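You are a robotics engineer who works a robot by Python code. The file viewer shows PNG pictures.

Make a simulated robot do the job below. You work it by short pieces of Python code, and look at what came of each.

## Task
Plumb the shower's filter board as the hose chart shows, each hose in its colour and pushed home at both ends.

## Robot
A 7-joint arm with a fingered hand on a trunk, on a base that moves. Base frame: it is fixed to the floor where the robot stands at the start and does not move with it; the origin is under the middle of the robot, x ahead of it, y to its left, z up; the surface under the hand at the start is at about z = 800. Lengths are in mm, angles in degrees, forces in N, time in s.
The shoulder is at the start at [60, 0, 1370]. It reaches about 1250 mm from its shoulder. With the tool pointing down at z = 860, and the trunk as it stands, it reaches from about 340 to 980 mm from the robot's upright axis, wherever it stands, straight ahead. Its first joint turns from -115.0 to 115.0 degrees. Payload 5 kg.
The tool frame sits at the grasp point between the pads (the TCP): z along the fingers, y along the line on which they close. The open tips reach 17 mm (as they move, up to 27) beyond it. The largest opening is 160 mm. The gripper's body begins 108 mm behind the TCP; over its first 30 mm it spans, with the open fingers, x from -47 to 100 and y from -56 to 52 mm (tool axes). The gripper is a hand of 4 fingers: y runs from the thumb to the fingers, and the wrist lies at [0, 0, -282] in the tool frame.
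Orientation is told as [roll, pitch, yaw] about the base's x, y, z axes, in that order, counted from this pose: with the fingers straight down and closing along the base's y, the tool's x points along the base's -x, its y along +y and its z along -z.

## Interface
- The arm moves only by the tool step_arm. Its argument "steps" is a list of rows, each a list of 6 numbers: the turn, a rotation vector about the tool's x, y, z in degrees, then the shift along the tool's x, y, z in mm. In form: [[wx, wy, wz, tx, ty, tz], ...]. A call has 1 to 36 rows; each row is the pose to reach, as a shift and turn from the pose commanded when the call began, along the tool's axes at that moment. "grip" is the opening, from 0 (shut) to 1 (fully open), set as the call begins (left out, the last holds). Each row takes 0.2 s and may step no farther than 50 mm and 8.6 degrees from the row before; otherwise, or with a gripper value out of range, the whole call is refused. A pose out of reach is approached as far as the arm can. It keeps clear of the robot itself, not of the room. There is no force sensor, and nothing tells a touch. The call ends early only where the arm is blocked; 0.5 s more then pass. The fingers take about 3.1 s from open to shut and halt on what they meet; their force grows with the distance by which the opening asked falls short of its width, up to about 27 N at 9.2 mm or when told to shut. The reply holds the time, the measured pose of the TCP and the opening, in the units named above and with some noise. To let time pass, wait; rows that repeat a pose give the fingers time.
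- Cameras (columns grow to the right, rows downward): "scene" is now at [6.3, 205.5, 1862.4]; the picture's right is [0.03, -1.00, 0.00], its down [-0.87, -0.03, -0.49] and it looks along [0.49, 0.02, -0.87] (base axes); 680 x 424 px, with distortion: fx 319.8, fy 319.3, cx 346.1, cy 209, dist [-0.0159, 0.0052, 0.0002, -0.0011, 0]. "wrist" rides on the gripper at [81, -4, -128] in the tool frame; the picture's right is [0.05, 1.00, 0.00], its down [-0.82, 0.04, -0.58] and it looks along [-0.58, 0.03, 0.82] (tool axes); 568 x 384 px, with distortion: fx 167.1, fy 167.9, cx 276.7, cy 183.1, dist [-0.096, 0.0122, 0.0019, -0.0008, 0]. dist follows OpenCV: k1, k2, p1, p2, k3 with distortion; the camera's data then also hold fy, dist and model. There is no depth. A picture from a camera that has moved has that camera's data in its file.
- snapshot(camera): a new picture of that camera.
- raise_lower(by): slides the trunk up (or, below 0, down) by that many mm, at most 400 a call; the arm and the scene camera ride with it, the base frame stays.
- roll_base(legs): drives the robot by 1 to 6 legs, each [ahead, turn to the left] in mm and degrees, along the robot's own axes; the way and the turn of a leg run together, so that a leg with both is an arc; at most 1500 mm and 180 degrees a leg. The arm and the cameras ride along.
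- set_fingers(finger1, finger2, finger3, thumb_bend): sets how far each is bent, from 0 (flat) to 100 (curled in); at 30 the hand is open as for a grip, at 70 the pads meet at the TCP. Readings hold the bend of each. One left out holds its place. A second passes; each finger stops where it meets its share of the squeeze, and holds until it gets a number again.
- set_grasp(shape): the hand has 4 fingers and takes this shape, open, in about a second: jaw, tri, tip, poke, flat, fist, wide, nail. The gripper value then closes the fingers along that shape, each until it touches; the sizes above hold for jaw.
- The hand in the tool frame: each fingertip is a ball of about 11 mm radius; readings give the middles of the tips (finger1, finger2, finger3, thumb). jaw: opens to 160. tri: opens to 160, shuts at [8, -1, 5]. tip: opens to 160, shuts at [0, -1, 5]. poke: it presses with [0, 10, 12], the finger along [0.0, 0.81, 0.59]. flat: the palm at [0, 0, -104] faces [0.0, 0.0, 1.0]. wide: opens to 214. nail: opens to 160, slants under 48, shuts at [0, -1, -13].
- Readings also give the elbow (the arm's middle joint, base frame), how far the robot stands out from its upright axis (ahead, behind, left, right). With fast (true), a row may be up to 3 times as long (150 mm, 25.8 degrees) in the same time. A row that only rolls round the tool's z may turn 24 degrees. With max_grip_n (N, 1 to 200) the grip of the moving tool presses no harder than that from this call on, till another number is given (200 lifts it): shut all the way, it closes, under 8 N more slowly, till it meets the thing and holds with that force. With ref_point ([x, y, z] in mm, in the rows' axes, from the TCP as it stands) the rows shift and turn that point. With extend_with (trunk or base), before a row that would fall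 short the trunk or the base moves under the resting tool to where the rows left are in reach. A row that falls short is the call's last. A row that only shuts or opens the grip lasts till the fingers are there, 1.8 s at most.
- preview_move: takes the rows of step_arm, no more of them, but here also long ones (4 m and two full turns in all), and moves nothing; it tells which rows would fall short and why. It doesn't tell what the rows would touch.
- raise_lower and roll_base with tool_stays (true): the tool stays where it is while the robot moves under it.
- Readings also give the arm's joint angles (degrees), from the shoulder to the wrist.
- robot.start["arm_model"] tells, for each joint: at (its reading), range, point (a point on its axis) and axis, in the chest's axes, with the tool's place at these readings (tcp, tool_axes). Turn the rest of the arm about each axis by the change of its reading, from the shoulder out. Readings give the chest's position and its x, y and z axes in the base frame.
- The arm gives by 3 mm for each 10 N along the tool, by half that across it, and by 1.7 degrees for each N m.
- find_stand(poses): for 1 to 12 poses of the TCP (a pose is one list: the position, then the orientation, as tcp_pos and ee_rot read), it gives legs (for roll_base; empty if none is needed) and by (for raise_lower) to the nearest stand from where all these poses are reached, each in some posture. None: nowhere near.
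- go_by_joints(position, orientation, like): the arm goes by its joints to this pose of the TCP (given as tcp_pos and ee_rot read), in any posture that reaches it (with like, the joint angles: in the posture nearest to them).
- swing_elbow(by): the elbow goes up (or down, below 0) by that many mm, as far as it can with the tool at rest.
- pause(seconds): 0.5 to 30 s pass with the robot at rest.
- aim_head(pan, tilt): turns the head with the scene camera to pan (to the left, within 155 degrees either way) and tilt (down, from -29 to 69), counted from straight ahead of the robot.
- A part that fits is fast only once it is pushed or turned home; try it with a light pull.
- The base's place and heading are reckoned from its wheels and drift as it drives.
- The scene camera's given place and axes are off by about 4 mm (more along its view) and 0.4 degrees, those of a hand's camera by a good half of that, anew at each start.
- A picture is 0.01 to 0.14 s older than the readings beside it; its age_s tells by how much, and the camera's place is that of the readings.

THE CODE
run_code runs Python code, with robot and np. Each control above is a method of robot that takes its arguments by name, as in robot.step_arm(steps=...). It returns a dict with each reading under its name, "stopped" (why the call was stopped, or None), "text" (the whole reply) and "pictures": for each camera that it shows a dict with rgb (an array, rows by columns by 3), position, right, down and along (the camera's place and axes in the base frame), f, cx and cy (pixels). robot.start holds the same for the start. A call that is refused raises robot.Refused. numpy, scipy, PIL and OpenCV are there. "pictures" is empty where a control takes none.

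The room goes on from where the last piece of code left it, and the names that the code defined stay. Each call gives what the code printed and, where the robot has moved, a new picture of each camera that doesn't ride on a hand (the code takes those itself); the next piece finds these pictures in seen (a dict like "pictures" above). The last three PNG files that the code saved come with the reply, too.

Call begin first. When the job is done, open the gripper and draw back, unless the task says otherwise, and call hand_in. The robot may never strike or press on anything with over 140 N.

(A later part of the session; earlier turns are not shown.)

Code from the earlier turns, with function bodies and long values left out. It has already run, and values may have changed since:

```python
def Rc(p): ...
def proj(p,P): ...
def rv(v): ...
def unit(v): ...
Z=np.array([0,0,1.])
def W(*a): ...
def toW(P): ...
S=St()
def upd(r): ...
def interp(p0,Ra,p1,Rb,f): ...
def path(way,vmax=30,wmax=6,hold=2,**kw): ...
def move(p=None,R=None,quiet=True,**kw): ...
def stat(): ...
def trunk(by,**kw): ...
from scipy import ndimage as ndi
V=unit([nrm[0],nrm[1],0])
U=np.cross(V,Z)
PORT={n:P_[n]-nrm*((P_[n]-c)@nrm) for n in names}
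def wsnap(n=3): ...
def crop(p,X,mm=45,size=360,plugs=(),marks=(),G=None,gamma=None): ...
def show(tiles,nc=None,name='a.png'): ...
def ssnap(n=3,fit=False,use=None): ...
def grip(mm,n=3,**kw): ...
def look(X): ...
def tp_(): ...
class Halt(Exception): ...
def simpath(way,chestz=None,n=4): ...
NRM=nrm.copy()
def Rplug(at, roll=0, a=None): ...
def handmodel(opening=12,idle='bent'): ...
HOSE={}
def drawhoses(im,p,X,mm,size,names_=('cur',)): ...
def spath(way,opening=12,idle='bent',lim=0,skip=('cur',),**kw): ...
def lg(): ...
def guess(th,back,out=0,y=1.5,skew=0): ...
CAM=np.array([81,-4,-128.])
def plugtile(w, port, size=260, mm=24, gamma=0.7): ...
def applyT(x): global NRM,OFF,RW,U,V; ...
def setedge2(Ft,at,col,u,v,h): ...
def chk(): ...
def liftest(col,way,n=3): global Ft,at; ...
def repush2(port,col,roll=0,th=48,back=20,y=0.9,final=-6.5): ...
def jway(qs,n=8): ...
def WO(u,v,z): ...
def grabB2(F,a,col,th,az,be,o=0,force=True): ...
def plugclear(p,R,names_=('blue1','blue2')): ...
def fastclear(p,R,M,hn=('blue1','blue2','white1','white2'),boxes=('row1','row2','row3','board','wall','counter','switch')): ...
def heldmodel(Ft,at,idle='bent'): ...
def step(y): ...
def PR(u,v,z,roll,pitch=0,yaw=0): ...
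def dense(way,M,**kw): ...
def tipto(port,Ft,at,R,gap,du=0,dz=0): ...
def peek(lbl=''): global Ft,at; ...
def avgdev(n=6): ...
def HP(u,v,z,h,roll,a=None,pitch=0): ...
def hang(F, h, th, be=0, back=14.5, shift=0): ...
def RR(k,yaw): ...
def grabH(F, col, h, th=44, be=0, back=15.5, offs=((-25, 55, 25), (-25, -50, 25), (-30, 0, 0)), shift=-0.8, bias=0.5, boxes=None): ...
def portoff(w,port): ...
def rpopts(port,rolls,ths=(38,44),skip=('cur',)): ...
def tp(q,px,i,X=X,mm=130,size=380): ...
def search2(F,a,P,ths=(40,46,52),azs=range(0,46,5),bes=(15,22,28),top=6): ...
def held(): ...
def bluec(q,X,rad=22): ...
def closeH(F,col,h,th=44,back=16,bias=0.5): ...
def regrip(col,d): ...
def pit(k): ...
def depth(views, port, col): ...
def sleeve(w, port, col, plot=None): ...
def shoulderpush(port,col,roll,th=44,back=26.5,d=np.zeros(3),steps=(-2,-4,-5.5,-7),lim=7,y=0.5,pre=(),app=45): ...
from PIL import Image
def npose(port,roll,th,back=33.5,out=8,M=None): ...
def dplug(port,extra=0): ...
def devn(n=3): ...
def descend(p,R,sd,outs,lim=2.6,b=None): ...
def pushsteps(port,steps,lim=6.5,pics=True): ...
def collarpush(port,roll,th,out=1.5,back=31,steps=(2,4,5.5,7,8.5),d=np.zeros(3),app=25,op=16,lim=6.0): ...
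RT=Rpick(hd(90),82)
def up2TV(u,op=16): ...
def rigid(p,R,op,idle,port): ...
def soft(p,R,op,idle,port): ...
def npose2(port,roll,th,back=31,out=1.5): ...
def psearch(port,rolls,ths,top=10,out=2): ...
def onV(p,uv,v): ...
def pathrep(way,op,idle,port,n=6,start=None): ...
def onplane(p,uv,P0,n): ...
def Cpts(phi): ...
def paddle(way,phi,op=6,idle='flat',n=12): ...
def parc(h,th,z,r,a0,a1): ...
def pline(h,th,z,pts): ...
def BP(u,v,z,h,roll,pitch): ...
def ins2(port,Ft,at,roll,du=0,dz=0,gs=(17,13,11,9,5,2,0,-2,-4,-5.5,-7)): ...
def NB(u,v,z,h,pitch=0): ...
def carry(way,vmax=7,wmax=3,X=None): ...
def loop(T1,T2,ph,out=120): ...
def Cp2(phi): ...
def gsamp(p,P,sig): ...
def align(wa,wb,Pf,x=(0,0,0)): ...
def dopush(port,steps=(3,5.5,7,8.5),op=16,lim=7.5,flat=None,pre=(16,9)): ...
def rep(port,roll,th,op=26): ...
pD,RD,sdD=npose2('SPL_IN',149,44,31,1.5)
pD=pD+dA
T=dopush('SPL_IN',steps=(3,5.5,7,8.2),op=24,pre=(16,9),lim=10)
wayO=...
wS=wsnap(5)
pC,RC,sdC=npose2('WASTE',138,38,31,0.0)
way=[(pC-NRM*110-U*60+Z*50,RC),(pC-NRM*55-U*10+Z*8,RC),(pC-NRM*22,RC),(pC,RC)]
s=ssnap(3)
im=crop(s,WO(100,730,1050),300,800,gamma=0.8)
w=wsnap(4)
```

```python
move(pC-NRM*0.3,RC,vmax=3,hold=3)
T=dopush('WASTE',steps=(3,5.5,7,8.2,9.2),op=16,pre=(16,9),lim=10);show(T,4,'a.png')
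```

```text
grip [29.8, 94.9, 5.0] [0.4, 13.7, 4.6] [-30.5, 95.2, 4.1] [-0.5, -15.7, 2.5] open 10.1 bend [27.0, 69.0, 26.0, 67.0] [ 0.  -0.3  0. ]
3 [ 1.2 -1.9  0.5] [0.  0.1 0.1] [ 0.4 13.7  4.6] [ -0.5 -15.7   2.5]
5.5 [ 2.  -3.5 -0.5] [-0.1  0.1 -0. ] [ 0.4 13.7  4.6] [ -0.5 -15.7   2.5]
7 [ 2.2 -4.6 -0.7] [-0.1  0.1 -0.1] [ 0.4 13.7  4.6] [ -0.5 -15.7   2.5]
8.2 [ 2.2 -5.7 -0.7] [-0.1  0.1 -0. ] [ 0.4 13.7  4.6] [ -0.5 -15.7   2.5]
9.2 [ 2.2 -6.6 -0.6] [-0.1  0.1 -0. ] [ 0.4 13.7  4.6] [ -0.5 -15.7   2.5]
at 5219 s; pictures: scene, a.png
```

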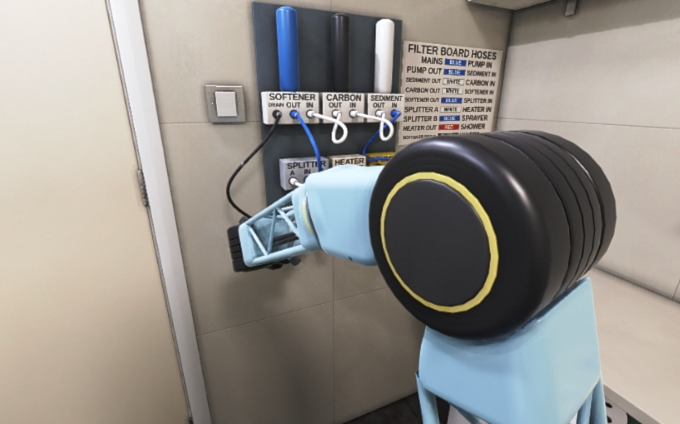

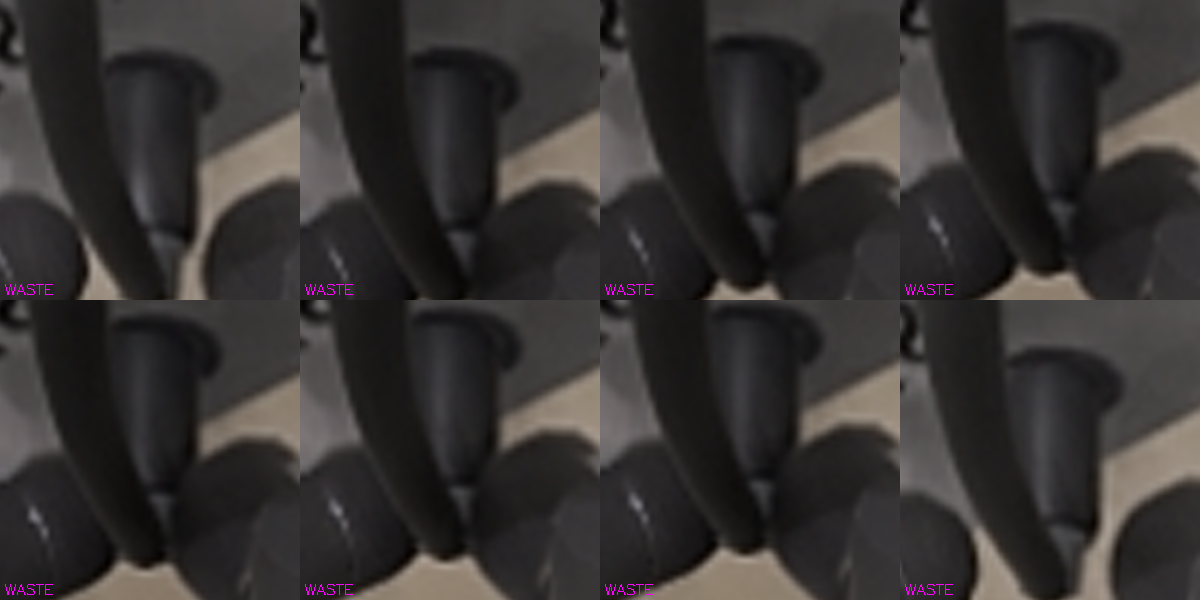

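```python
spath([(pC-NRM*22,RC),(pC-NRM*55-U*10+Z*8,RC),(pC-NRM*110-U*40+Z*20,RC)],20,'flat',vmax=6,hold=1,lim=5);stat()
psearch('SPRAYER',range(0,360,15),(30,38,46),top=5)
psearch('SHOWER',range(0,360,15),(30,38,46),top=5)
psearch('SPL_B',range(0,360,10),(30,38,46,54),top=6)
psearch('HEA_OUT',range(0,360,10),(30,38,46,54),top=6)
psearch('SOF_OUT',range(0,200,10),(30,38,46,54),top=6)
psearch('SED_OUT',range(0,200,10),(30,38,46,54),top=6)
```

```text
t 5223.9 cmdW [-51.8  618.95 902.92] dev [ 0.49  0.51 -0.32] [0.01 0.06 0.32] q [-21.  -0.   7. 118. -82.  45. 141.] elbW [ -32.   -4. 1192.] chest 694.7 open 20.3
SPRAYER (135, 46, ('th/row3', 14), ('f2/blue2', 10.3), ('th/row3', 14))
SPRAYER (150, 38, ('th/row3', 14), ('f3/blue2', 7.3), ('th/row3', 14))
SPRAYER (150, 46, ('th/row3', 14), ('f2/blue2', 10.0), ('th/row3', 14))
SPRAYER (165, 38, ('th/row3', 14), ('f2/blue2', 9.9), ('th/row3', 14))
SPRAYER (165, 46, ('th/row3', 14), ('f2/blue2', 9.9), ('th/row3', 14))
SHOWER (0, 30, ('th/row3', 14), ('th/red', 5.7), ('th/row3', 14))
SHOWER (300, 30, ('th/row3', 14), ('th/red', 7.5), ('th/row3', 14))
SHOWER (300, 38, ('th/row3', 14), ('th/red', 7.6), ('th/row3', 14))
SHOWER (300, 46, ('th/row3', 14), ('th/red', 7.7), ('th/row3', 14))
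SHOWER (315, 30, ('th/row3', 14), ('th/red', 6.8), ('th/row3', 14))
SPL_B (190, 54, ('th/row2', 14), ('f3/blue1', 5.7), ('th/row2', 14))
SPL_B (200, 54, ('th/row2', 14), ('f2/white3', 5.1), ('f1/row2', 12))
SPL_B (160, 54, ('th/SPL_IN', 10.7), ('f3/white1', 2.9), ('th/SPL_IN', 10.7))
SPL_B (20, 30, ('th/row2', 15), ('f1/red', 1.6), ('th/row2', 15))
SPL_B (30, 30, ('th/row2', 15), ('f1/red', 0.4), ('th/row2', 15))
SPL_B (210, 54, ('f2/SPL_IN', 8.7), ('f2/white3', -1.8), ('f1/row2', 4))
HEA_OUT (340, 30, ('f1/row3', 14), ('th/blue4', 0.8), ('f1/row3', 10))
HEA_OUT (40, 38, ('th/row2', 14), ('f2/blue3', -0.3), ('th/row2', 14))
HEA_OUT (350, 30, ('f1/row3', 14), ('f1/blue3', -1.4), ('f1/row3', 10))
HEA_OUT (20, 46, ('f1/row3', 11), ('f1/blue3', -1.8), ('th/row2', 14))
HEA_OUT (40, 30, ('th/row2', 15), ('f1/blue3', -2.2), ('th/row2', 15))
HEA_OUT (50, 30, ('f1/row2', 14), ('f3/blue3', -2.4), ('f1/row2', 10))
SOF_OUT (140, 30, ('th/SOF_DRAIN', 6.3), ('th/black', 3.5), ('f1/cans', 6))
SOF_OUT (150, 30, ('th/SOF_DRAIN', 11.4), ('th/blue1', 6.9), ('f1/cans', 6))
SOF_OUT (150, 38, ('f1/cans', 9), ('th/black', 5.1), ('f1/cans', 3))
SOF_OUT (160, 30, ('f1/cans', 12), ('th/blue1', 6.4), ('f1/cans', 6))
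SOF_OUT (160, 38, ('f1/cans', 9), ('th/blue1', 6.5), ('f1/cans', 3))
SOF_OUT (160, 46, ('f1/cans', 6), ('th/blue1', 6.6), ('f1/cans', 0))
SED_OUT (0, 30, ('th/row1', 15), ('f2/white2', 6.8), ('f1/row2', 13))
SED_OUT (0, 38, ('f1/row2', 12), ('f2/white2', 6.7), ('f1/row2', 12))
SED_OUT (0, 46, ('f1/row2', 7), ('f2/white2', 6.6), ('f1/row2', 11))
SED_OUT (10, 30, ('th/row1', 15), ('f2/white2', 9.0), ('th/row1', 15))
SED_OUT (10, 38, ('f1/row2', 12), ('f2/white2', 8.9), ('th/row1', 15))
SED_OUT (10, 46, ('f1/row2', 7), ('f2/white2', 8.8), ('th/row1', 15))
at 5224 s; pictures: scene
```

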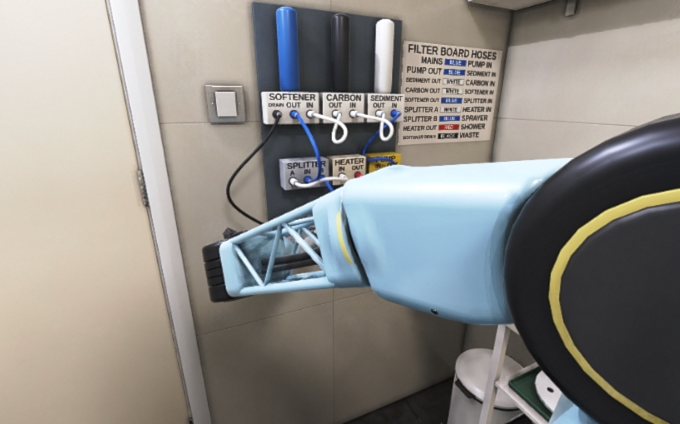

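```python
def depth(w,port,show_=None):
    C=PORT[port];vw=unit(w['position']-C);er=unit(vw-(vw@NRM)*NRM);et=np.cross(NRM,er);im=w['rgb'].astype(float)
    def prof(r,ss,ts,rr):
        P=np.array([[C+NRM*s_+er*np.sqrt(rr*rr-t*t)+et*t for t in ts] for s_ in ss]);uv=proj(w,P.reshape(-1,3))
        return np.stack([ndi.map_coordinates(im[...,c],[uv[:,1],uv[:,0]],order=3,mode='nearest') for c in range(3)],1).reshape(len(ss),len(ts),3).mean(1)
    ss=np.arange(-4,4.01,0.1);a=prof(0,ss,np.linspace(-4,4,9),11.2).mean(1);g1=np.clip(np.gradient(ndi.gaussian_filter1d(a,2)),0,None)**3;s1=(g1*ss).sum()/g1.sum()
    ss2=np.arange(-29,-20,0.1);b=prof(0,ss2,np.linspace(-2.2,2.2,7),5.3);d=b[-15:].mean(0)-b[:15].mean(0);c=b@unit(d);g2=np.clip(np.gradient(ndi.gaussian_filter1d(c,2)),0,None)**3;s2=(g2*ss2).sum()/g2.sum()
    return round(float(s1-s2),2),int(np.degrees(np.arccos(-vw@NRM))),int(np.linalg.norm(w['position']-C))
for n in ('SPL_A','SPL_IN','SPL_B'): print(n,depth(wS,n))
show([plugtile(wS,n,380) for n in ('SPL_A','SPL_IN','SPL_B')],3,'b.png')
pC,RC,sdC=npose2('SPRAYER',160,46,31,0.0)
way=[(WO(-60,640,880),RC),(pC-U*85-NRM*45-Z*5,RC),(pC-U*35-NRM*18,RC),(pC,RC)];pathrep(way,20,'flat','SPRAYER',n=8);simpath(way)
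```

```text
SPL_A (24.04, 63, 170)
SPL_IN (20.21, 68, 204)
SPL_B (22.61, 71, 239)
[-61. 648. 880.] ('f2/WASTE', 77.2) ('f3/blue2', 34.7)
[-14. 684. 877.] ('f2/WASTE', 33.0) ('f2/black', 29.3)
[ 36. 711. 882.] ('th/WASTE', 25.7) ('f2/blue2', 16.7)
[ 71. 729. 882.] ('f1/row2', 18) ('f2/blue2', 8.7)
[-61. 648. 880.] [-27.  12.   7. 113. -90.  67. 136.] 0.0 elb [ -68.   93. 1175.] wr [-252.  452.  949.]
[-14. 684. 877.] [-22.  13.   7. 111. -94.  62. 136.] 0.0 elb [ -59.  111. 1171.] wr [-204.  488.  946.]
[ 36. 711. 882.] [-17.  14.   6. 109. -96.  57. 135.] 0.0 elb [ -46.  122. 1168.] wr [-154.  515.  951.]
[ 71. 729. 882.] [-13.  15.   6. 108. -98.  54. 135.] 0.0 elb [ -36.  132. 1165.] wr [-119.  533.  951.]
at 5224 s; pictures: b.png
```

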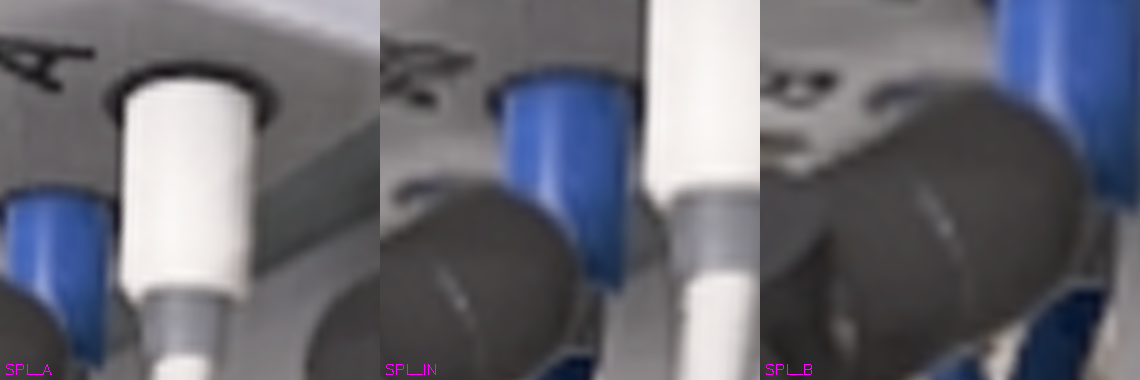

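```python
spath(way[:3],20,'flat',vmax=8,wmax=4,hold=3,lim=5);w1=wsnap(5);spath(way[3:],20,'flat',vmax=4,hold=3,lim=5);w2=wsnap(5);stat();print(tp_())
for q in (w1,w2): print([(n,depth(q,n)) for n in ('WASTE','SPRAYER','SHOWER')])
show([crop(w2,PORT['SPRAYER']-NRM*25,65,500,plugs=[dplug('SPRAYER',0.7)],gamma=0.7),plugtile(w2,'SPRAYER',500),plugtile(w2,'SHOWER',500)],3,'a.png')
```

```text
t 5232.4 cmdW [ 71.12 729.44 882.14] dev [ 0.76  1.76 -1.24] [ 0.13  0.19 -0.2 ] q [-16.  15.   2. 107. -98.  53. 135.] elbW [ -41.  129. 1164.] chest 693.1 open 20.3
[29.8, 124.3, -15.3] [-0.2, 20.7, 5.3] [-29.9, 125.5, -14.8] [0.1, -22.4, 4.5] open 20.3 bend [1.0, 65.0, 2.0, 65.0]
[('WASTE', (24.07, 52, 137)), ('SPRAYER', (24.83, 65, 206)), ('SHOWER', (26.04, 72, 287))]
[('WASTE', (23.83, 50, 103)), ('SPRAYER', (24.81, 66, 168)), ('SHOWER', (29.14, 74, 249))]
at 5232 s; pictures: scene, a.png
```

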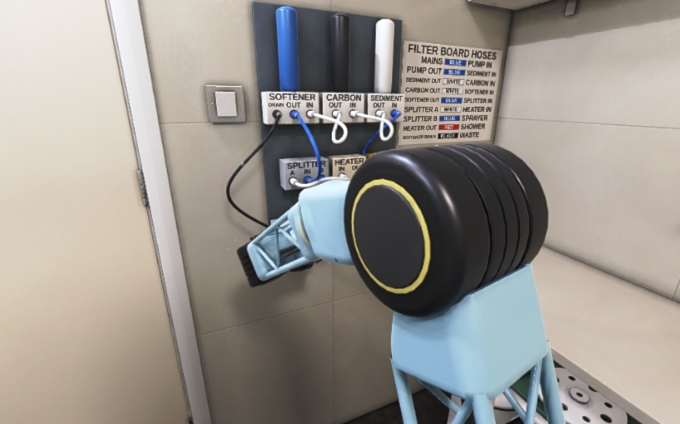

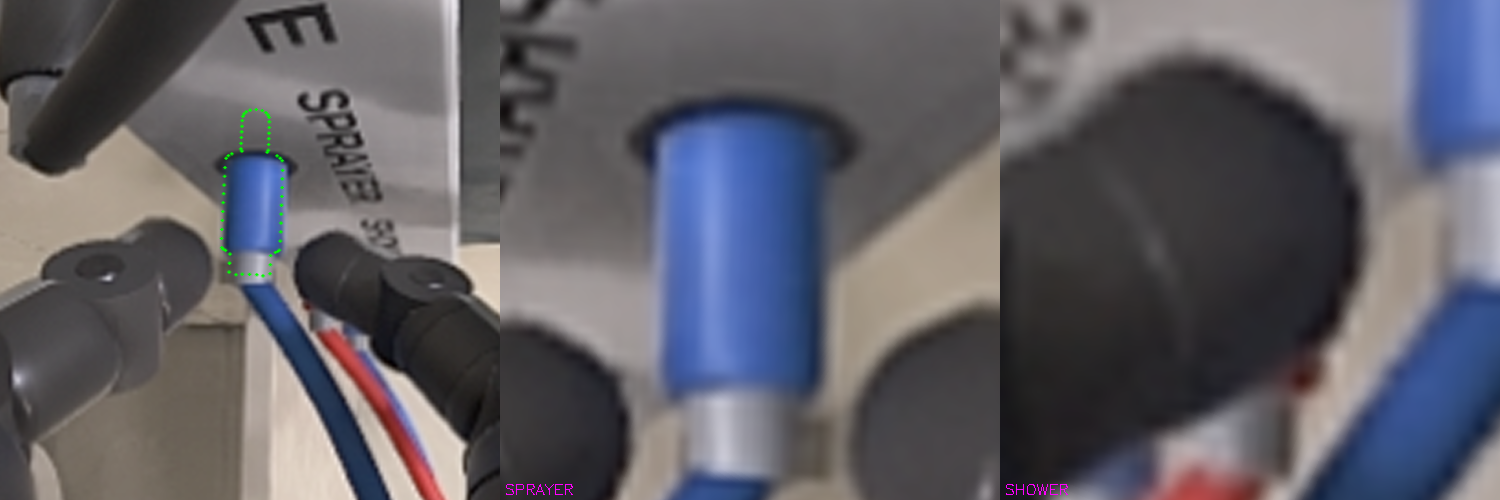

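```python
move(pC-NRM*0.5,RC,vmax=3,hold=2)
T=dopush('SPRAYER',steps=(3,5.5,7,8.2,9),op=16,pre=(16,9),lim=10);show(T,4,'a.png')
print(depth(wsnap(5),'SPRAYER'))
spath(way[2:3],20,'flat',vmax=4,hold=3,lim=5);print(depth(wsnap(5),'SPRAYER'))
```

```text
grip [30.0, 107.5, -1.6] [0.2, 13.9, 6.5] [-30.8, 99.6, 2.3] [-0.1, -15.5, 3.7] open 9.4 bend [15.0, 69.0, 22.0, 67.0] [ 0.2 -0.2  0.2]
3 [ 0.7 -0.4 -0.8] [ 0.1  0.2 -0.2] [-0.9 13.5  5.4] [ -0.1 -15.5   3.7]
5.5 [ 1.  -3.4  0.4] [ 0.1  0.3 -0.4] [-0.9 13.5  5.4] [ -0.1 -15.5   3.7]
7 [ 0.9 -4.6  0.2] [ 0.1  0.1 -0.2] [-0.9 13.5  5.4] [ -0.1 -15.5   3.7]
8.2 [ 0.9 -5.7  0.2] [-0.1  0.1 -0.4] [-0.9 13.5  5.4] [ -0.1 -15.5   3.7]
9 [ 1.6 -4.5  0.5] [-0.1  0.1 -0.4] [-0.9 13.5  5.4] [ -0.1 -15.5   3.7]
(24.39, 66, 168)
(24.15, 65, 206)
at 5248 s; pictures: scene, a.png
```

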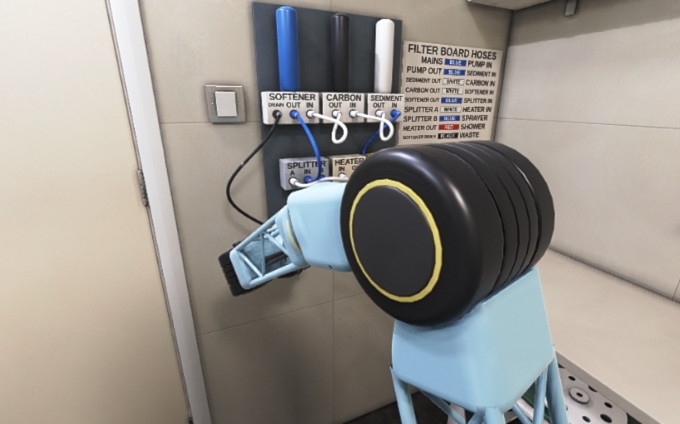

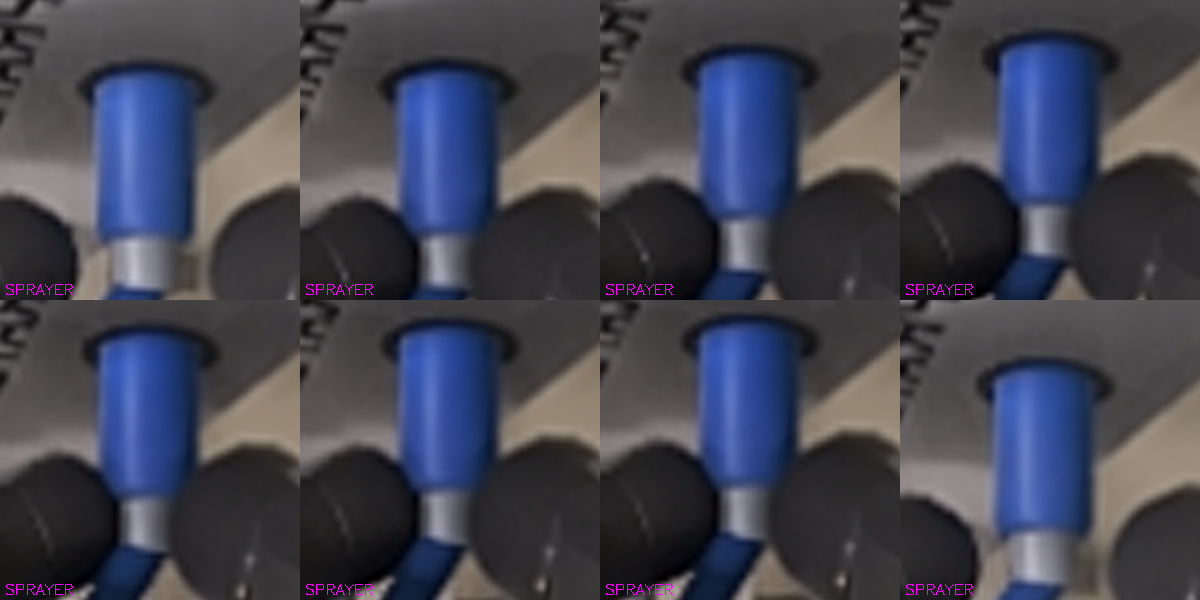

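```python
p2=way[2][0];T=[]
offs=[(0,0,-28),(15,0,-36),(25,-4,-44),(10,4,-50)]
ws_=[(p2+W(*o),RC) for o in offs];pathrep(ws_,20,'flat','SED_IN',n=5)
```

```text
[ 36. 711. 854.] ('f2/SPRAYER', 17.2) ('f2/blue2', 12.2)
[ 51. 711. 846.] ('f2/SPRAYER', 11.7) ('f2/blue2', -0.2)
[ 61. 707. 838.] ('f2/SPRAYER', 12.0) ('f2/blue2', -6.7)
[ 46. 715. 832.] ('f2/SPRAYER', 14.9) ('f2/blue2', -3.9)
at 5248 s; pictures: none, as the robot has not moved
```

```python
offs=[(0,0,-28),(-4,3,-36),(-10,6,-44),(2,2,14)]
ws_=[(p2+W(*o),RC) for o in offs];pathrep(ws_,20,'flat','SED_IN',n=5)
def okpath(way,op=20,lim=4):
    p0,Ra=S.cp,S.cR
    for p,R in way:
        for f in np.linspace(0,1,7)[1:]:
            pp,RR=interp(p0,Ra,p,R,f);c=min(rigid(pp,RR,op,'flat','none'),soft(pp,RR,op,'flat','SED_IN'),key=lambda x:x[1])
            if c[1]<lim: raise Halt('too close %s at %s'%(c,toW(pp).round()))
        p0,Ra=p,R
T=[]
for x_ in ws_[:3]:
    okpath([x_]);path([x_],vmax=5,hold=3);w=wsnap(6);print([(n,depth(w,n)) for n in ('SPRAYER','SHOWER','MAINS')]);T.append(plugtile(w,'SHOWER',300))
show(T)
```

```text
[ 36. 711. 854.] ('f2/SPRAYER', 17.2) ('f2/blue2', 12.2)
[ 32. 714. 846.] ('f2/SPRAYER', 18.9) ('f2/blue2', 14.3)
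[ 26. 717. 838.] ('f2/SPRAYER', 23.5) ('f2/blue2', 19.5)
[ 38. 713. 896.] ('f1/SPL_IN', 12.6) ('f3/blue2', 8.9)
[('SPRAYER', (23.66, 65, 201)), ('SHOWER', (24.1, 72, 283)), ('MAINS', (20.19, 76, 367))]
code477:6: RuntimeWarning: invalid value encountered in scalar divide
  ss=np.arange(-4,4.01,0.1);a=prof(0,ss,np.linspace(-4,4,9),11.2).mean(1);g1=np.clip(np.gradient(ndi.gaussian_filter1d(a,2)),0,None)**3;s1=(g1*ss).sum()/g1.sum()
[('SPRAYER', (nan, 66, 202)), ('SHOWER', (25.77, 73, 285)), ('MAINS', (23.12, 77, 370))]
[('SPRAYER', (24.52, 67, 206)), ('SHOWER', (20.68, 74, 290)), ('MAINS', (25.11, 77, 375))]
at 5254 s; pictures: scene, a.png
```

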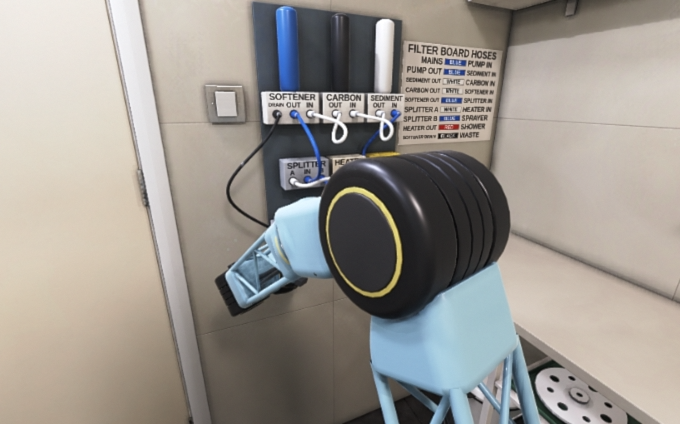

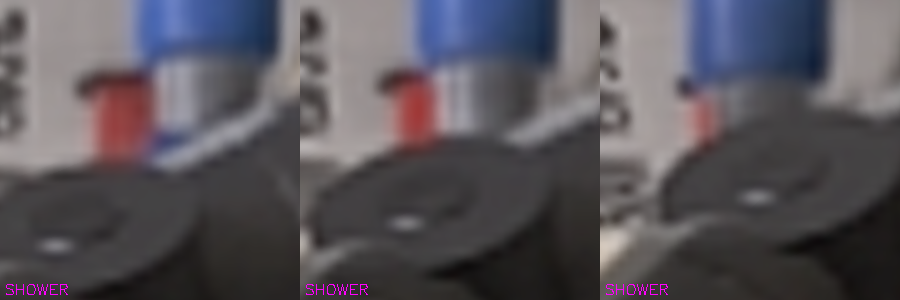

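```python
ws_=[(WO(-25,690,850),RC),(WO(-60,630,880),RC)];okpath(ws_);path(ws_,vmax=8,hold=1);stat()
M20,Lb20=handmodel(20,'flat');w=wsnap(1);RcT=S.R.T@Rc(w)
HN=[n for n in HOSE if n!='cur'];HPs=np.concatenate([HOSE[n][0] for n in HN]);HRs=np.concatenate([HOSE[n][1] for n in HN])
BN=('row1','row2','row3','board','wall','counter','switch','cans','backwall','shelf')
def clr(p,R):
    dh,db=fastclear(p,R,M20,hn=HN,boxes=BN);return min(dh.min(),db.min())
def occl(c,X,P,r):
    d=X-c;L=np.linalg.norm(d);d/=L;t=(P-c)@d;k=(t>25)&(t<L-14)
    return (np.linalg.norm(P[k]-c-t[k,None]*d,axis=1)-r[k]).min() if k.any() else 99
def vsearch(port,rolls,ths=(30,45,60,76),top=3):
    C=PORT[port];out=[];far=np.linalg.norm(HPs-(C-NRM*14),axis=1)>24
    for roll in rolls:
        for th in ths:
            R=Rplug(guess(th,16)[1],roll)
            for dist in (110,135,160,190,220):
                for al in (55,65,75):
                    for az in range(0,360,15):
                        c=C+dist*(-NRM*np.cos(np.radians(al))+np.sin(np.radians(al))*(rv(-NRM*az)@U))
                        v=(C-NRM*12-c)@(R@RcT)
                        if v[2]<0 or abs(v[0]/v[2])>0.9 or not(-0.8<v[1]/v[2]<0.3): continue
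                        p=c-R@CAM;Q=M20[:,:3]@R.T+p;k=Lb20!='cam'
                        if min(min(occl(c,X,Q[k],M20[k,3]),occl(c,X,HPs[far],HRs[far])) for X in (C+NRM*3,C-NRM*27))<7: continue
                        cl=clr(p,R)
                        if cl<10: continue
                        if min(clr(p-NRM*k_,R) for k_ in (15,30,50,70,90,120,150))<8: continue
                        out.append((dist+0.3*abs(al-65),roll,th,al,az,round(cl),p,R))
    out.sort(key=lambda x:x[0])
    for x_ in out[:top]: print(port,x_[:6],toW(x_[6]).round())
    return out
VS={}
for port in ('SHOWER','SPL_B','HEA_OUT'): VS[port]=vsearch(port,(0,25,60,90,120,150,180,210),top=5)
```

```text
t 5257.8 cmdW [-61.18 638.44 880.  ] dev [ 1.81  0.43 -0.7 ] [0.06 0.12 0.1 ] q [-26.  11.   8. 114. -90.  67. 137.] elbW [ -66.   86. 1174.] chest 692.8 open 19.7
SHOWER (113.0, 25, 45, 55, 345, 11) [117. 734. 790.]
SHOWER (135.0, 25, 45, 65, 345, 11) [149. 741. 782.]
SHOWER (138.0, 0, 30, 55, 315, 10) [107. 757. 798.]
SHOWER (138.0, 25, 45, 55, 345, 16) [137. 720. 785.]
SHOWER (163.0, 0, 30, 55, 315, 20) [121. 743. 783.]
at 5258 s; pictures: scene
```

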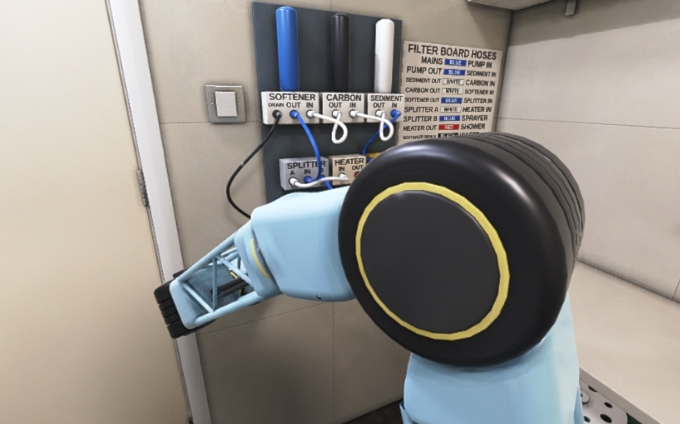

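```python
def vsearch(port,rolls,ths=(30,45,60,76),top=3,dists=(135,165,195,225,255),als=(45,55,65,75)):
    C=PORT[port];out=[];far=np.linalg.norm(HPs-(C-NRM*14),axis=1)>24
    for roll in rolls:
        for th in ths:
            R=Rplug(guess(th,16)[1],roll)
            for dist in dists:
                for al in als:
                    for az in range(0,360,12):
                        c=C+dist*(-NRM*np.cos(np.radians(al))+np.sin(np.radians(al))*(rv(-NRM*az)@U))
                        v=(C-NRM*12-c)@(R@RcT)
                        if v[2]<0 or abs(v[0]/v[2])>1.2 or not(-0.9<v[1]/v[2]<0.3): continue
                        p=c-R@CAM;Q=M20[:,:3]@R.T+p;k=Lb20!='cam'
                        if min(min(occl(c,X,Q[k],M20[k,3]),occl(c,X,HPs[far],HRs[far])) for X in (C+NRM*3,C-NRM*27))<5: continue
                        cl=clr(p,R)
                        if cl<10: continue
                        ds=[nm for nm,d in (('V',-NRM),('z',-R[:,2]),('U',unit(U-0.3*V)),('-U',unit(-U-0.3*V))) if min(clr(p+d*k_,R) for k_ in (12,25,40,55,70,90,120,150))>=8]
                        if ds: out.append((dist+1.0*abs(al-65),roll,th,al,az,round(cl),p,R,ds))
    out.sort(key=lambda x:x[0])
    for x_ in out[:top]: print(port,x_[:6],toW(x_[6]).round(),x_[8])
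    return out
for port in ('SPL_B','HEA_OUT'): VS[port]=vsearch(port,(0,25,60,90,120,150,180),top=6)
```

```text
SPL_B (225.0, 150, 45, 65, 204, 14) [ 32. 702. 897.] ['-U']
SPL_B (235.0, 90, 60, 55, 72, 12) [ 149.  628. 1074.] ['V', 'z', 'U']
SPL_B (235.0, 150, 45, 55, 108, 11) [ 161.  667. 1155.] ['V', 'z']
SPL_B (245.0, 150, 30, 45, 108, 17) [ 157.  674. 1138.] ['V', 'z']
SPL_B (255.0, 60, 60, 65, 36, 10) [ 203.  650. 1053.] ['V', 'z', 'U']
SPL_B (255.0, 90, 60, 65, 60, 10) [ 208.  649. 1099.] ['V', 'z', 'U']
HEA_OUT (195.0, 60, 60, 65, 48, 13) [ 244.  675. 1048.] ['V', 'U']
HEA_OUT (195.0, 90, 60, 65, 48, 13) [ 320.  675. 1030.] ['V', 'z', 'U']
HEA_OUT (195.0, 150, 60, 65, 108, 14) [ 277.  675. 1146.] ['V']
HEA_OUT (215.0, 120, 30, 45, 60, 15) [ 338.  696. 1055.] ['V', 'z', 'U']
HEA_OUT (215.0, 120, 45, 45, 96, 12) [ 261.  659. 1061.] ['V', 'z', 'U']
HEA_OUT (215.0, 150, 30, 45, 96, 16) [ 302.  696. 1123.] ['V', 'z', 'U']
at 5258 s; pictures: none, as the robot has not moved
```

```python
def meas(ports,n=3,jit=1.2):
    p,R=S.cp.copy(),S.cR.copy();o={k:[] for k in ports};
    for j in range(n):
        if j: move(p+(R[:,0]*np.cos(2*j)+R[:,1]*np.sin(2*j))*jit,R,vmax=3,hold=2)
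        w=wsnap(4)
        for k in ports: o[k].append(depth(w,k))
    for k in ports: print(k,[x[0] for x in o[k]],o[k][0][1:])
    return [plugtile(w,k,300) for k in ports]
x_=VS['SPL_B'][0];p_,R_=x_[6],x_[7];d_=unit(-U-0.3*V)
ws_=[(p_+d_*90-NRM*15,R_),(p_+d_*60,R_),(p_,R_)];okpath(ws_,lim=6);path(ws_,vmax=8,wmax=4,hold=3)
show(meas(['SPL_B','SPL_IN','SPL_A','SPRAYER']))
path(ws_[1::-1],vmax=8,hold=1);stat()
```

```text
SPL_B [24.45, 24.48, 24.26] (64, 226)
SPL_IN [24.35, 24.34, 24.26] (60, 194)
SPL_A [24.54, 24.6, 24.41] (54, 165)
SPRAYER [24.36, 24.7, 24.25] (63, 218)
t 5267.2 cmdW [-54.55 661.29 896.93] dev [ 0.39  0.84 -0.23] [ 0.15 -0.09 -0.26] q [-24.   9.   8. 110. -84.  59. 135.] elbW [ -54.   75. 1178.] chest 692.7 open 19.7
at 5267 s; pictures: scene, a.png
```

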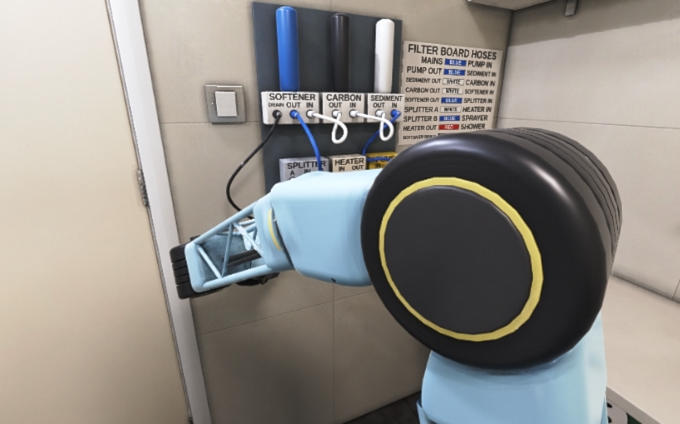

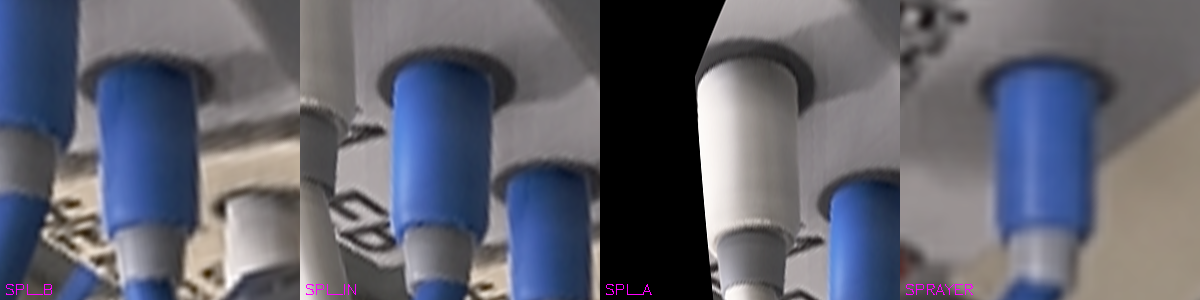

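```python
x_=VS['SHOWER'][3];p_,R_=x_[6],x_[7]
ws_=[(WO(-60,590,880),S.cR),(WO(0,530,820),Rplug(guess(65,16)[1],95)),(WO(90,560,785),Rplug(guess(50,16)[1],45)),(p_-NRM*90,R_),(p_,R_)]
pathrep(ws_,20,'flat','SED_IN');simpath(ws_)
```

```text
[-61. 598. 880.] ('f1/SPL_A', 68.7) ('f1/white3', 43.0)
[ -1. 538. 820.] ('f2/WASTE', 128.4) ('f1/blue2', 13.6)
[ 89. 568. 785.] ('wrist/counter', 124) ('cam/blue2', 30.2)
[137. 630. 785.] ('wrist/counter', 22) ('th/red', 53.9)
[137. 720. 785.] ('wrist/counter', 22) ('th/red', 16.2)
[-61. 598. 880.] [-27.   4.   8. 118. -83.  61. 139.] 0.0 elb [ -46.   31. 1188.] wr [-234.  399.  979.]
[ -1. 538. 820.] [ -4.  -3.   4. 114.  -7.  45.  93.] 0.0 elb [ -18.  -29. 1194.] wr [ -23.  418. 1074.]
[ 89. 568. 785.] [ 24.   7.   1. 120.  72.  57.  31.] 0.0 elb [  41.   49. 1182.] wr [241. 387. 937.]
[137. 630. 785.] [ 28.  20.   1. 113.  85.  69.  32.] 0.0 elb [ 108.  127. 1148.] wr [318. 431. 868.]
[137. 720. 785.] [ 24.  27.   2. 101.  86.  65.  37.] 0.0 elb [ 123.  183. 1119.] wr [318. 521. 869.]
at 5267 s; pictures: none, as the robot has not moved
```

```python
ws_[0]=(WO(-55,575,870),S.cR);okpath(ws_,lim=10);path(ws_[:4],vmax=15,wmax=5,hold=0);path(ws_[4:],vmax=8,hold=3);stat()
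show(meas(['SHOWER','SPRAYER']))
path([(p_-NRM*150+Z*10-U*20,R_)],vmax=10,hold=1)
```

```text
t 5279.0 cmdW [137.22 720.16 785.03] dev [ 1.33  0.98 -0.93] [0.34 0.11 0.16] q [  7.  29. -21. 101.  93.  74.  36.] elbW [  71.  221. 1115.] chest 692.8 open 19.4
SHOWER [23.67, 23.76, 23.78] (55, 137)
SPRAYER [23.68, 23.7, 23.86] (68, 214)
at 5285 s; pictures: scene, a.png
```

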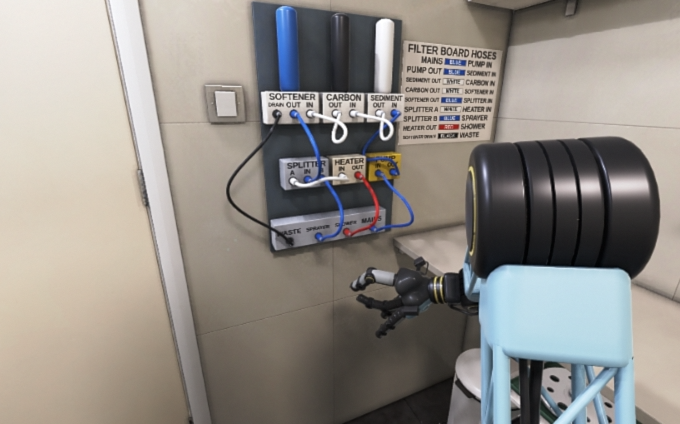

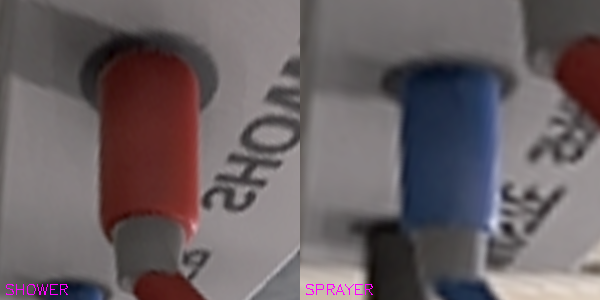

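```python
x_=VS['HEA_OUT'][1];p_,R_=x_[6],x_[7]
ws_=[(WO(170,520,830),interp(S.cp,S.cR,p_,R_,0.7)[1]),(WO(270,510,930),R_),(p_-NRM*110+U*10,R_),(p_,R_)]
pathrep(ws_,20,'flat','SED_IN');simpath(ws_,850);okpath(ws_,lim=10)
path(ws_[:1],vmax=15,wmax=5,hold=0);trunk(160,tool_stays=True);path(ws_[1:3],vmax=15,wmax=5,hold=0);path(ws_[3:],vmax=8,hold=3);stat()
show(meas(['HEA_OUT','HEA_IN','PUMP_IN','PUMP_OUT','MAINS']))
path(ws_[2:3],vmax=10,hold=1)
```

```text
[169. 528. 830.] ('f1/counter', 61) ('cam/red', 64.9)
[269. 518. 930.] ('f3/counter', 44) ('cam/red', 70.6)
[ 330.  565. 1030.] ('f3/counter', 132) ('th/blue3', 64.7)
[ 320.  675. 1030.] ('th/PUMP_OUT', 46.1) ('th/blue3', 12.6)
[169. 528. 830.] [  1.  10. -25. 125.  62.  41.  18.] 0.0 elb [  23.   77. 1335.] wr [ 241.  369. 1051.]
[269. 518. 930.] [  2.   4. -26. 113.  29.  41.  37.] 0.0 elb [  16.   29. 1345.] wr [ 269.  377. 1174.]
[ 330.  565. 1030.] [  6.  10. -26.  94.  28.  56.  40.] 0.0 elb [  34.   74. 1335.] wr [ 330.  423. 1273.]
[ 320.  675. 1030.] [  4.  21. -26.  81.  30.  58.  45.] 0.0 elb [  46.  162. 1304.] wr [ 320.  533. 1273.]
t 5298.7 cmdW [ 320.4   675.03 1029.89] dev [1.19 1.7  0.31] [0.12 0.17 0.04] q [  1.  21. -29.  81.  32.  58.  44.] elbW [  41.  166. 1303.] chest 852.1 open 19.4
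HEA_OUT [25.27, 25.26, 25.09] (65, 197)
HEA_IN [24.31, 24.3, 24.27] (68, 231)
PUMP_IN [25.19, 25.16, 24.78] (60, 166)
PUMP_OUT [24.5, 25.07, 25.03] (58, 157)
MAINS [23.85, 24.48, 24.31] (75, 322)
at 5303 s; pictures: scene, a.png
```

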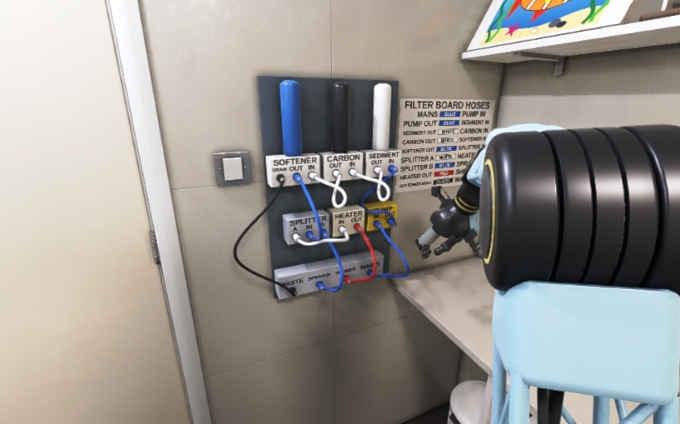

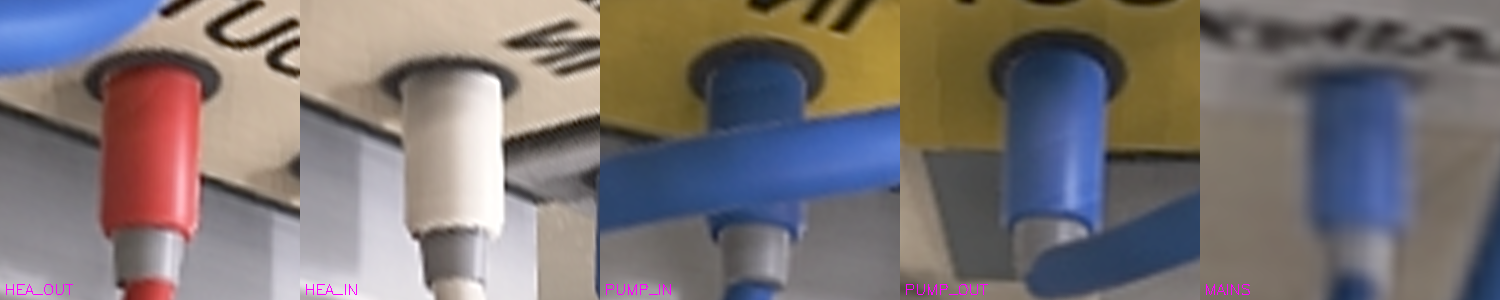

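```python
ws_=[(WO(320,560,1250),RT),(WO(290,620,1290),RT),(WO(290,660,1268),RT)];okpath(ws_,lim=8)
trunk(200);ws_[0]=(WO(320,560,1260),RT);okpath(ws_,lim=8);path(ws_,vmax=15,wmax=5,hold=3);stat();T=meas(['SED_IN','SED_OUT'])
for u,ps in ((160,['CAR_IN','CAR_OUT']),(22,['SOF_IN','SOF_OUT','SOF_DRAIN'])):
    ws_=[(WO(u,660,1268),RT)];okpath(ws_,lim=8);path(ws_,vmax=15,hold=3);T+=meas(ps)
show(T,4);stat()
```

```text
t 5309.9 cmdW [ 288.82  668.44 1268.  ] dev [-0.02  0.18 -0.4 ] [ 0.3  -0.   -0.09] q [  0.  31. -31.  56.  20.  89.  57.] elbW [  50.  245. 1460.] chest 1050.6 open 19.4
SED_IN [26.08, 25.42, 25.65] (80, 192)
SED_OUT [25.62, 25.9, 25.74] (80, 192)
CAR_IN [25.46, 25.84, 25.37] (80, 192)
CAR_OUT [25.13, 25.52, 26.28] (80, 192)
SOF_IN [26.06, 25.9, 26.27] (80, 195)
SOF_OUT [27.39, 26.2, 25.7] (80, 190)
SOF_DRAIN [24.91, 24.99, 25.02] (80, 195)
t 5320.1 cmdW [  19.91  667.67 1267.89] dev [ 1.73  0.65 -0.79] [ 0.2   0.1  -0.18] q [-25.  22. -30.  71.  12.  82.  79.] elbW [ -62.  179. 1505.] chest 1052.9 open 19.4
at 5320 s; pictures: scene, a.png
```

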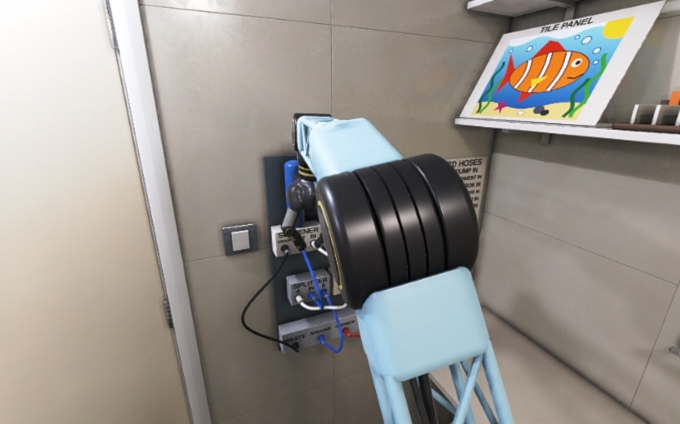

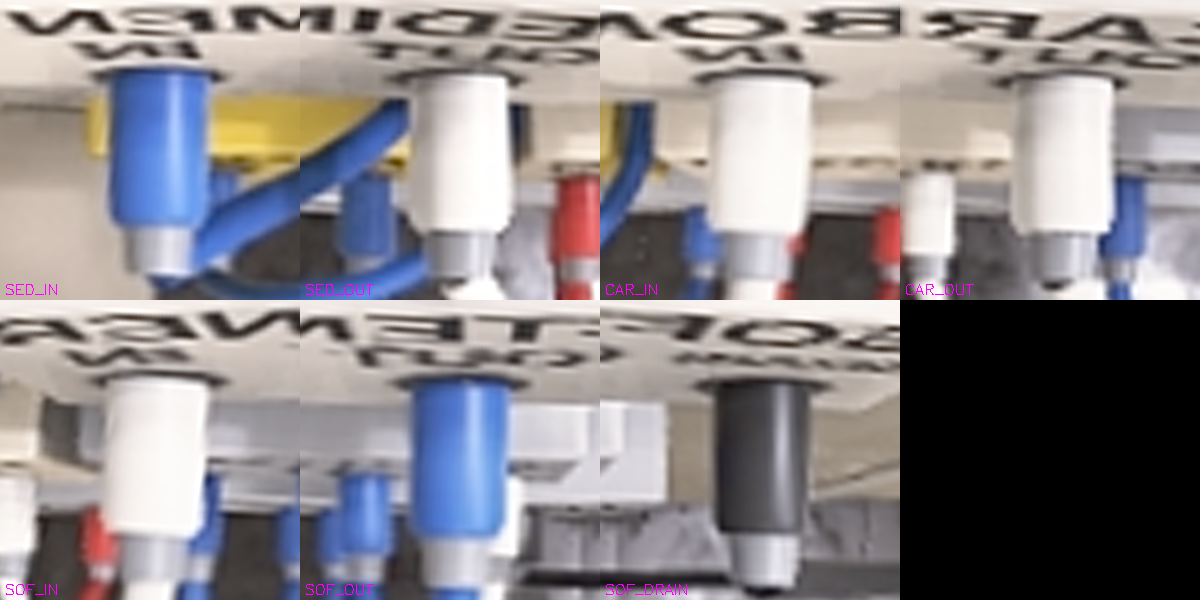

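```python
upd(robot.swing_elbow(by=10));stat()
R5=Rplug(guess(52,16)[1],90);T=[]
for u,ps in ((20,['SOF_DRAIN','SOF_OUT','SOF_IN']),(130,['SOF_IN','CAR_OUT','CAR_IN']),(260,['CAR_IN','SED_OUT','SED_IN'])):
    ws_=[(WO(u,700,1258),R5)];okpath(ws_,lim=8);path(ws_,vmax=12,wmax=4,hold=3);print(S.q.round());T+=meas(ps,n=4)
show(T,3);stat()
```

```text
t 5321.6 cmdW [  19.91  667.67 1267.89] dev [ 1.57  0.81 -0.89] [ 0.2   0.2  -0.06] q [-11.  20.  -9.  71.   4.  81.  85.] elbW [ -20.  168. 1510.] chest 1052.9 open 19.4
[-12.   9.  -8.  94.   6.  39.  82.]
SOF_DRAIN [23.74, 23.79, 23.8, 23.97] (70, 207)
SOF_OUT [25.97, 25.9, 25.88, 25.71] (69, 203)
SOF_IN [24.44, 24.14, 24.15, 24.33] (70, 208)
[-2. 11. -9. 92. 16. 42. 66.]
SOF_IN [24.13, 24.21, 24.38, 24.41] (70, 213)
CAR_OUT [24.47, 24.55, 24.16, 24.08] (69, 203)
CAR_IN [24.65, 24.37, 24.67, 24.84] (70, 211)
[ 10.  16. -10.  85.  26.  47.  51.]
CAR_IN [24.52, 24.15, 24.49, 24.64] (71, 217)
SED_OUT [24.43, 24.5, 24.34, 24.58] (69, 203)
SED_IN [24.45, 24.49, 24.35, 24.44] (70, 211)
t 5337.0 cmdW [ 258.48  709.35 1258.71] dev [1.33 1.01 0.09] [ 0.12 -0.16  0.22] q [ 10.  16. -10.  85.  26.  47.  51.] elbW [  48.  126. 1521.] chest 1052.9 open 19.4
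at 5337 s; pictures: scene, a.png
```

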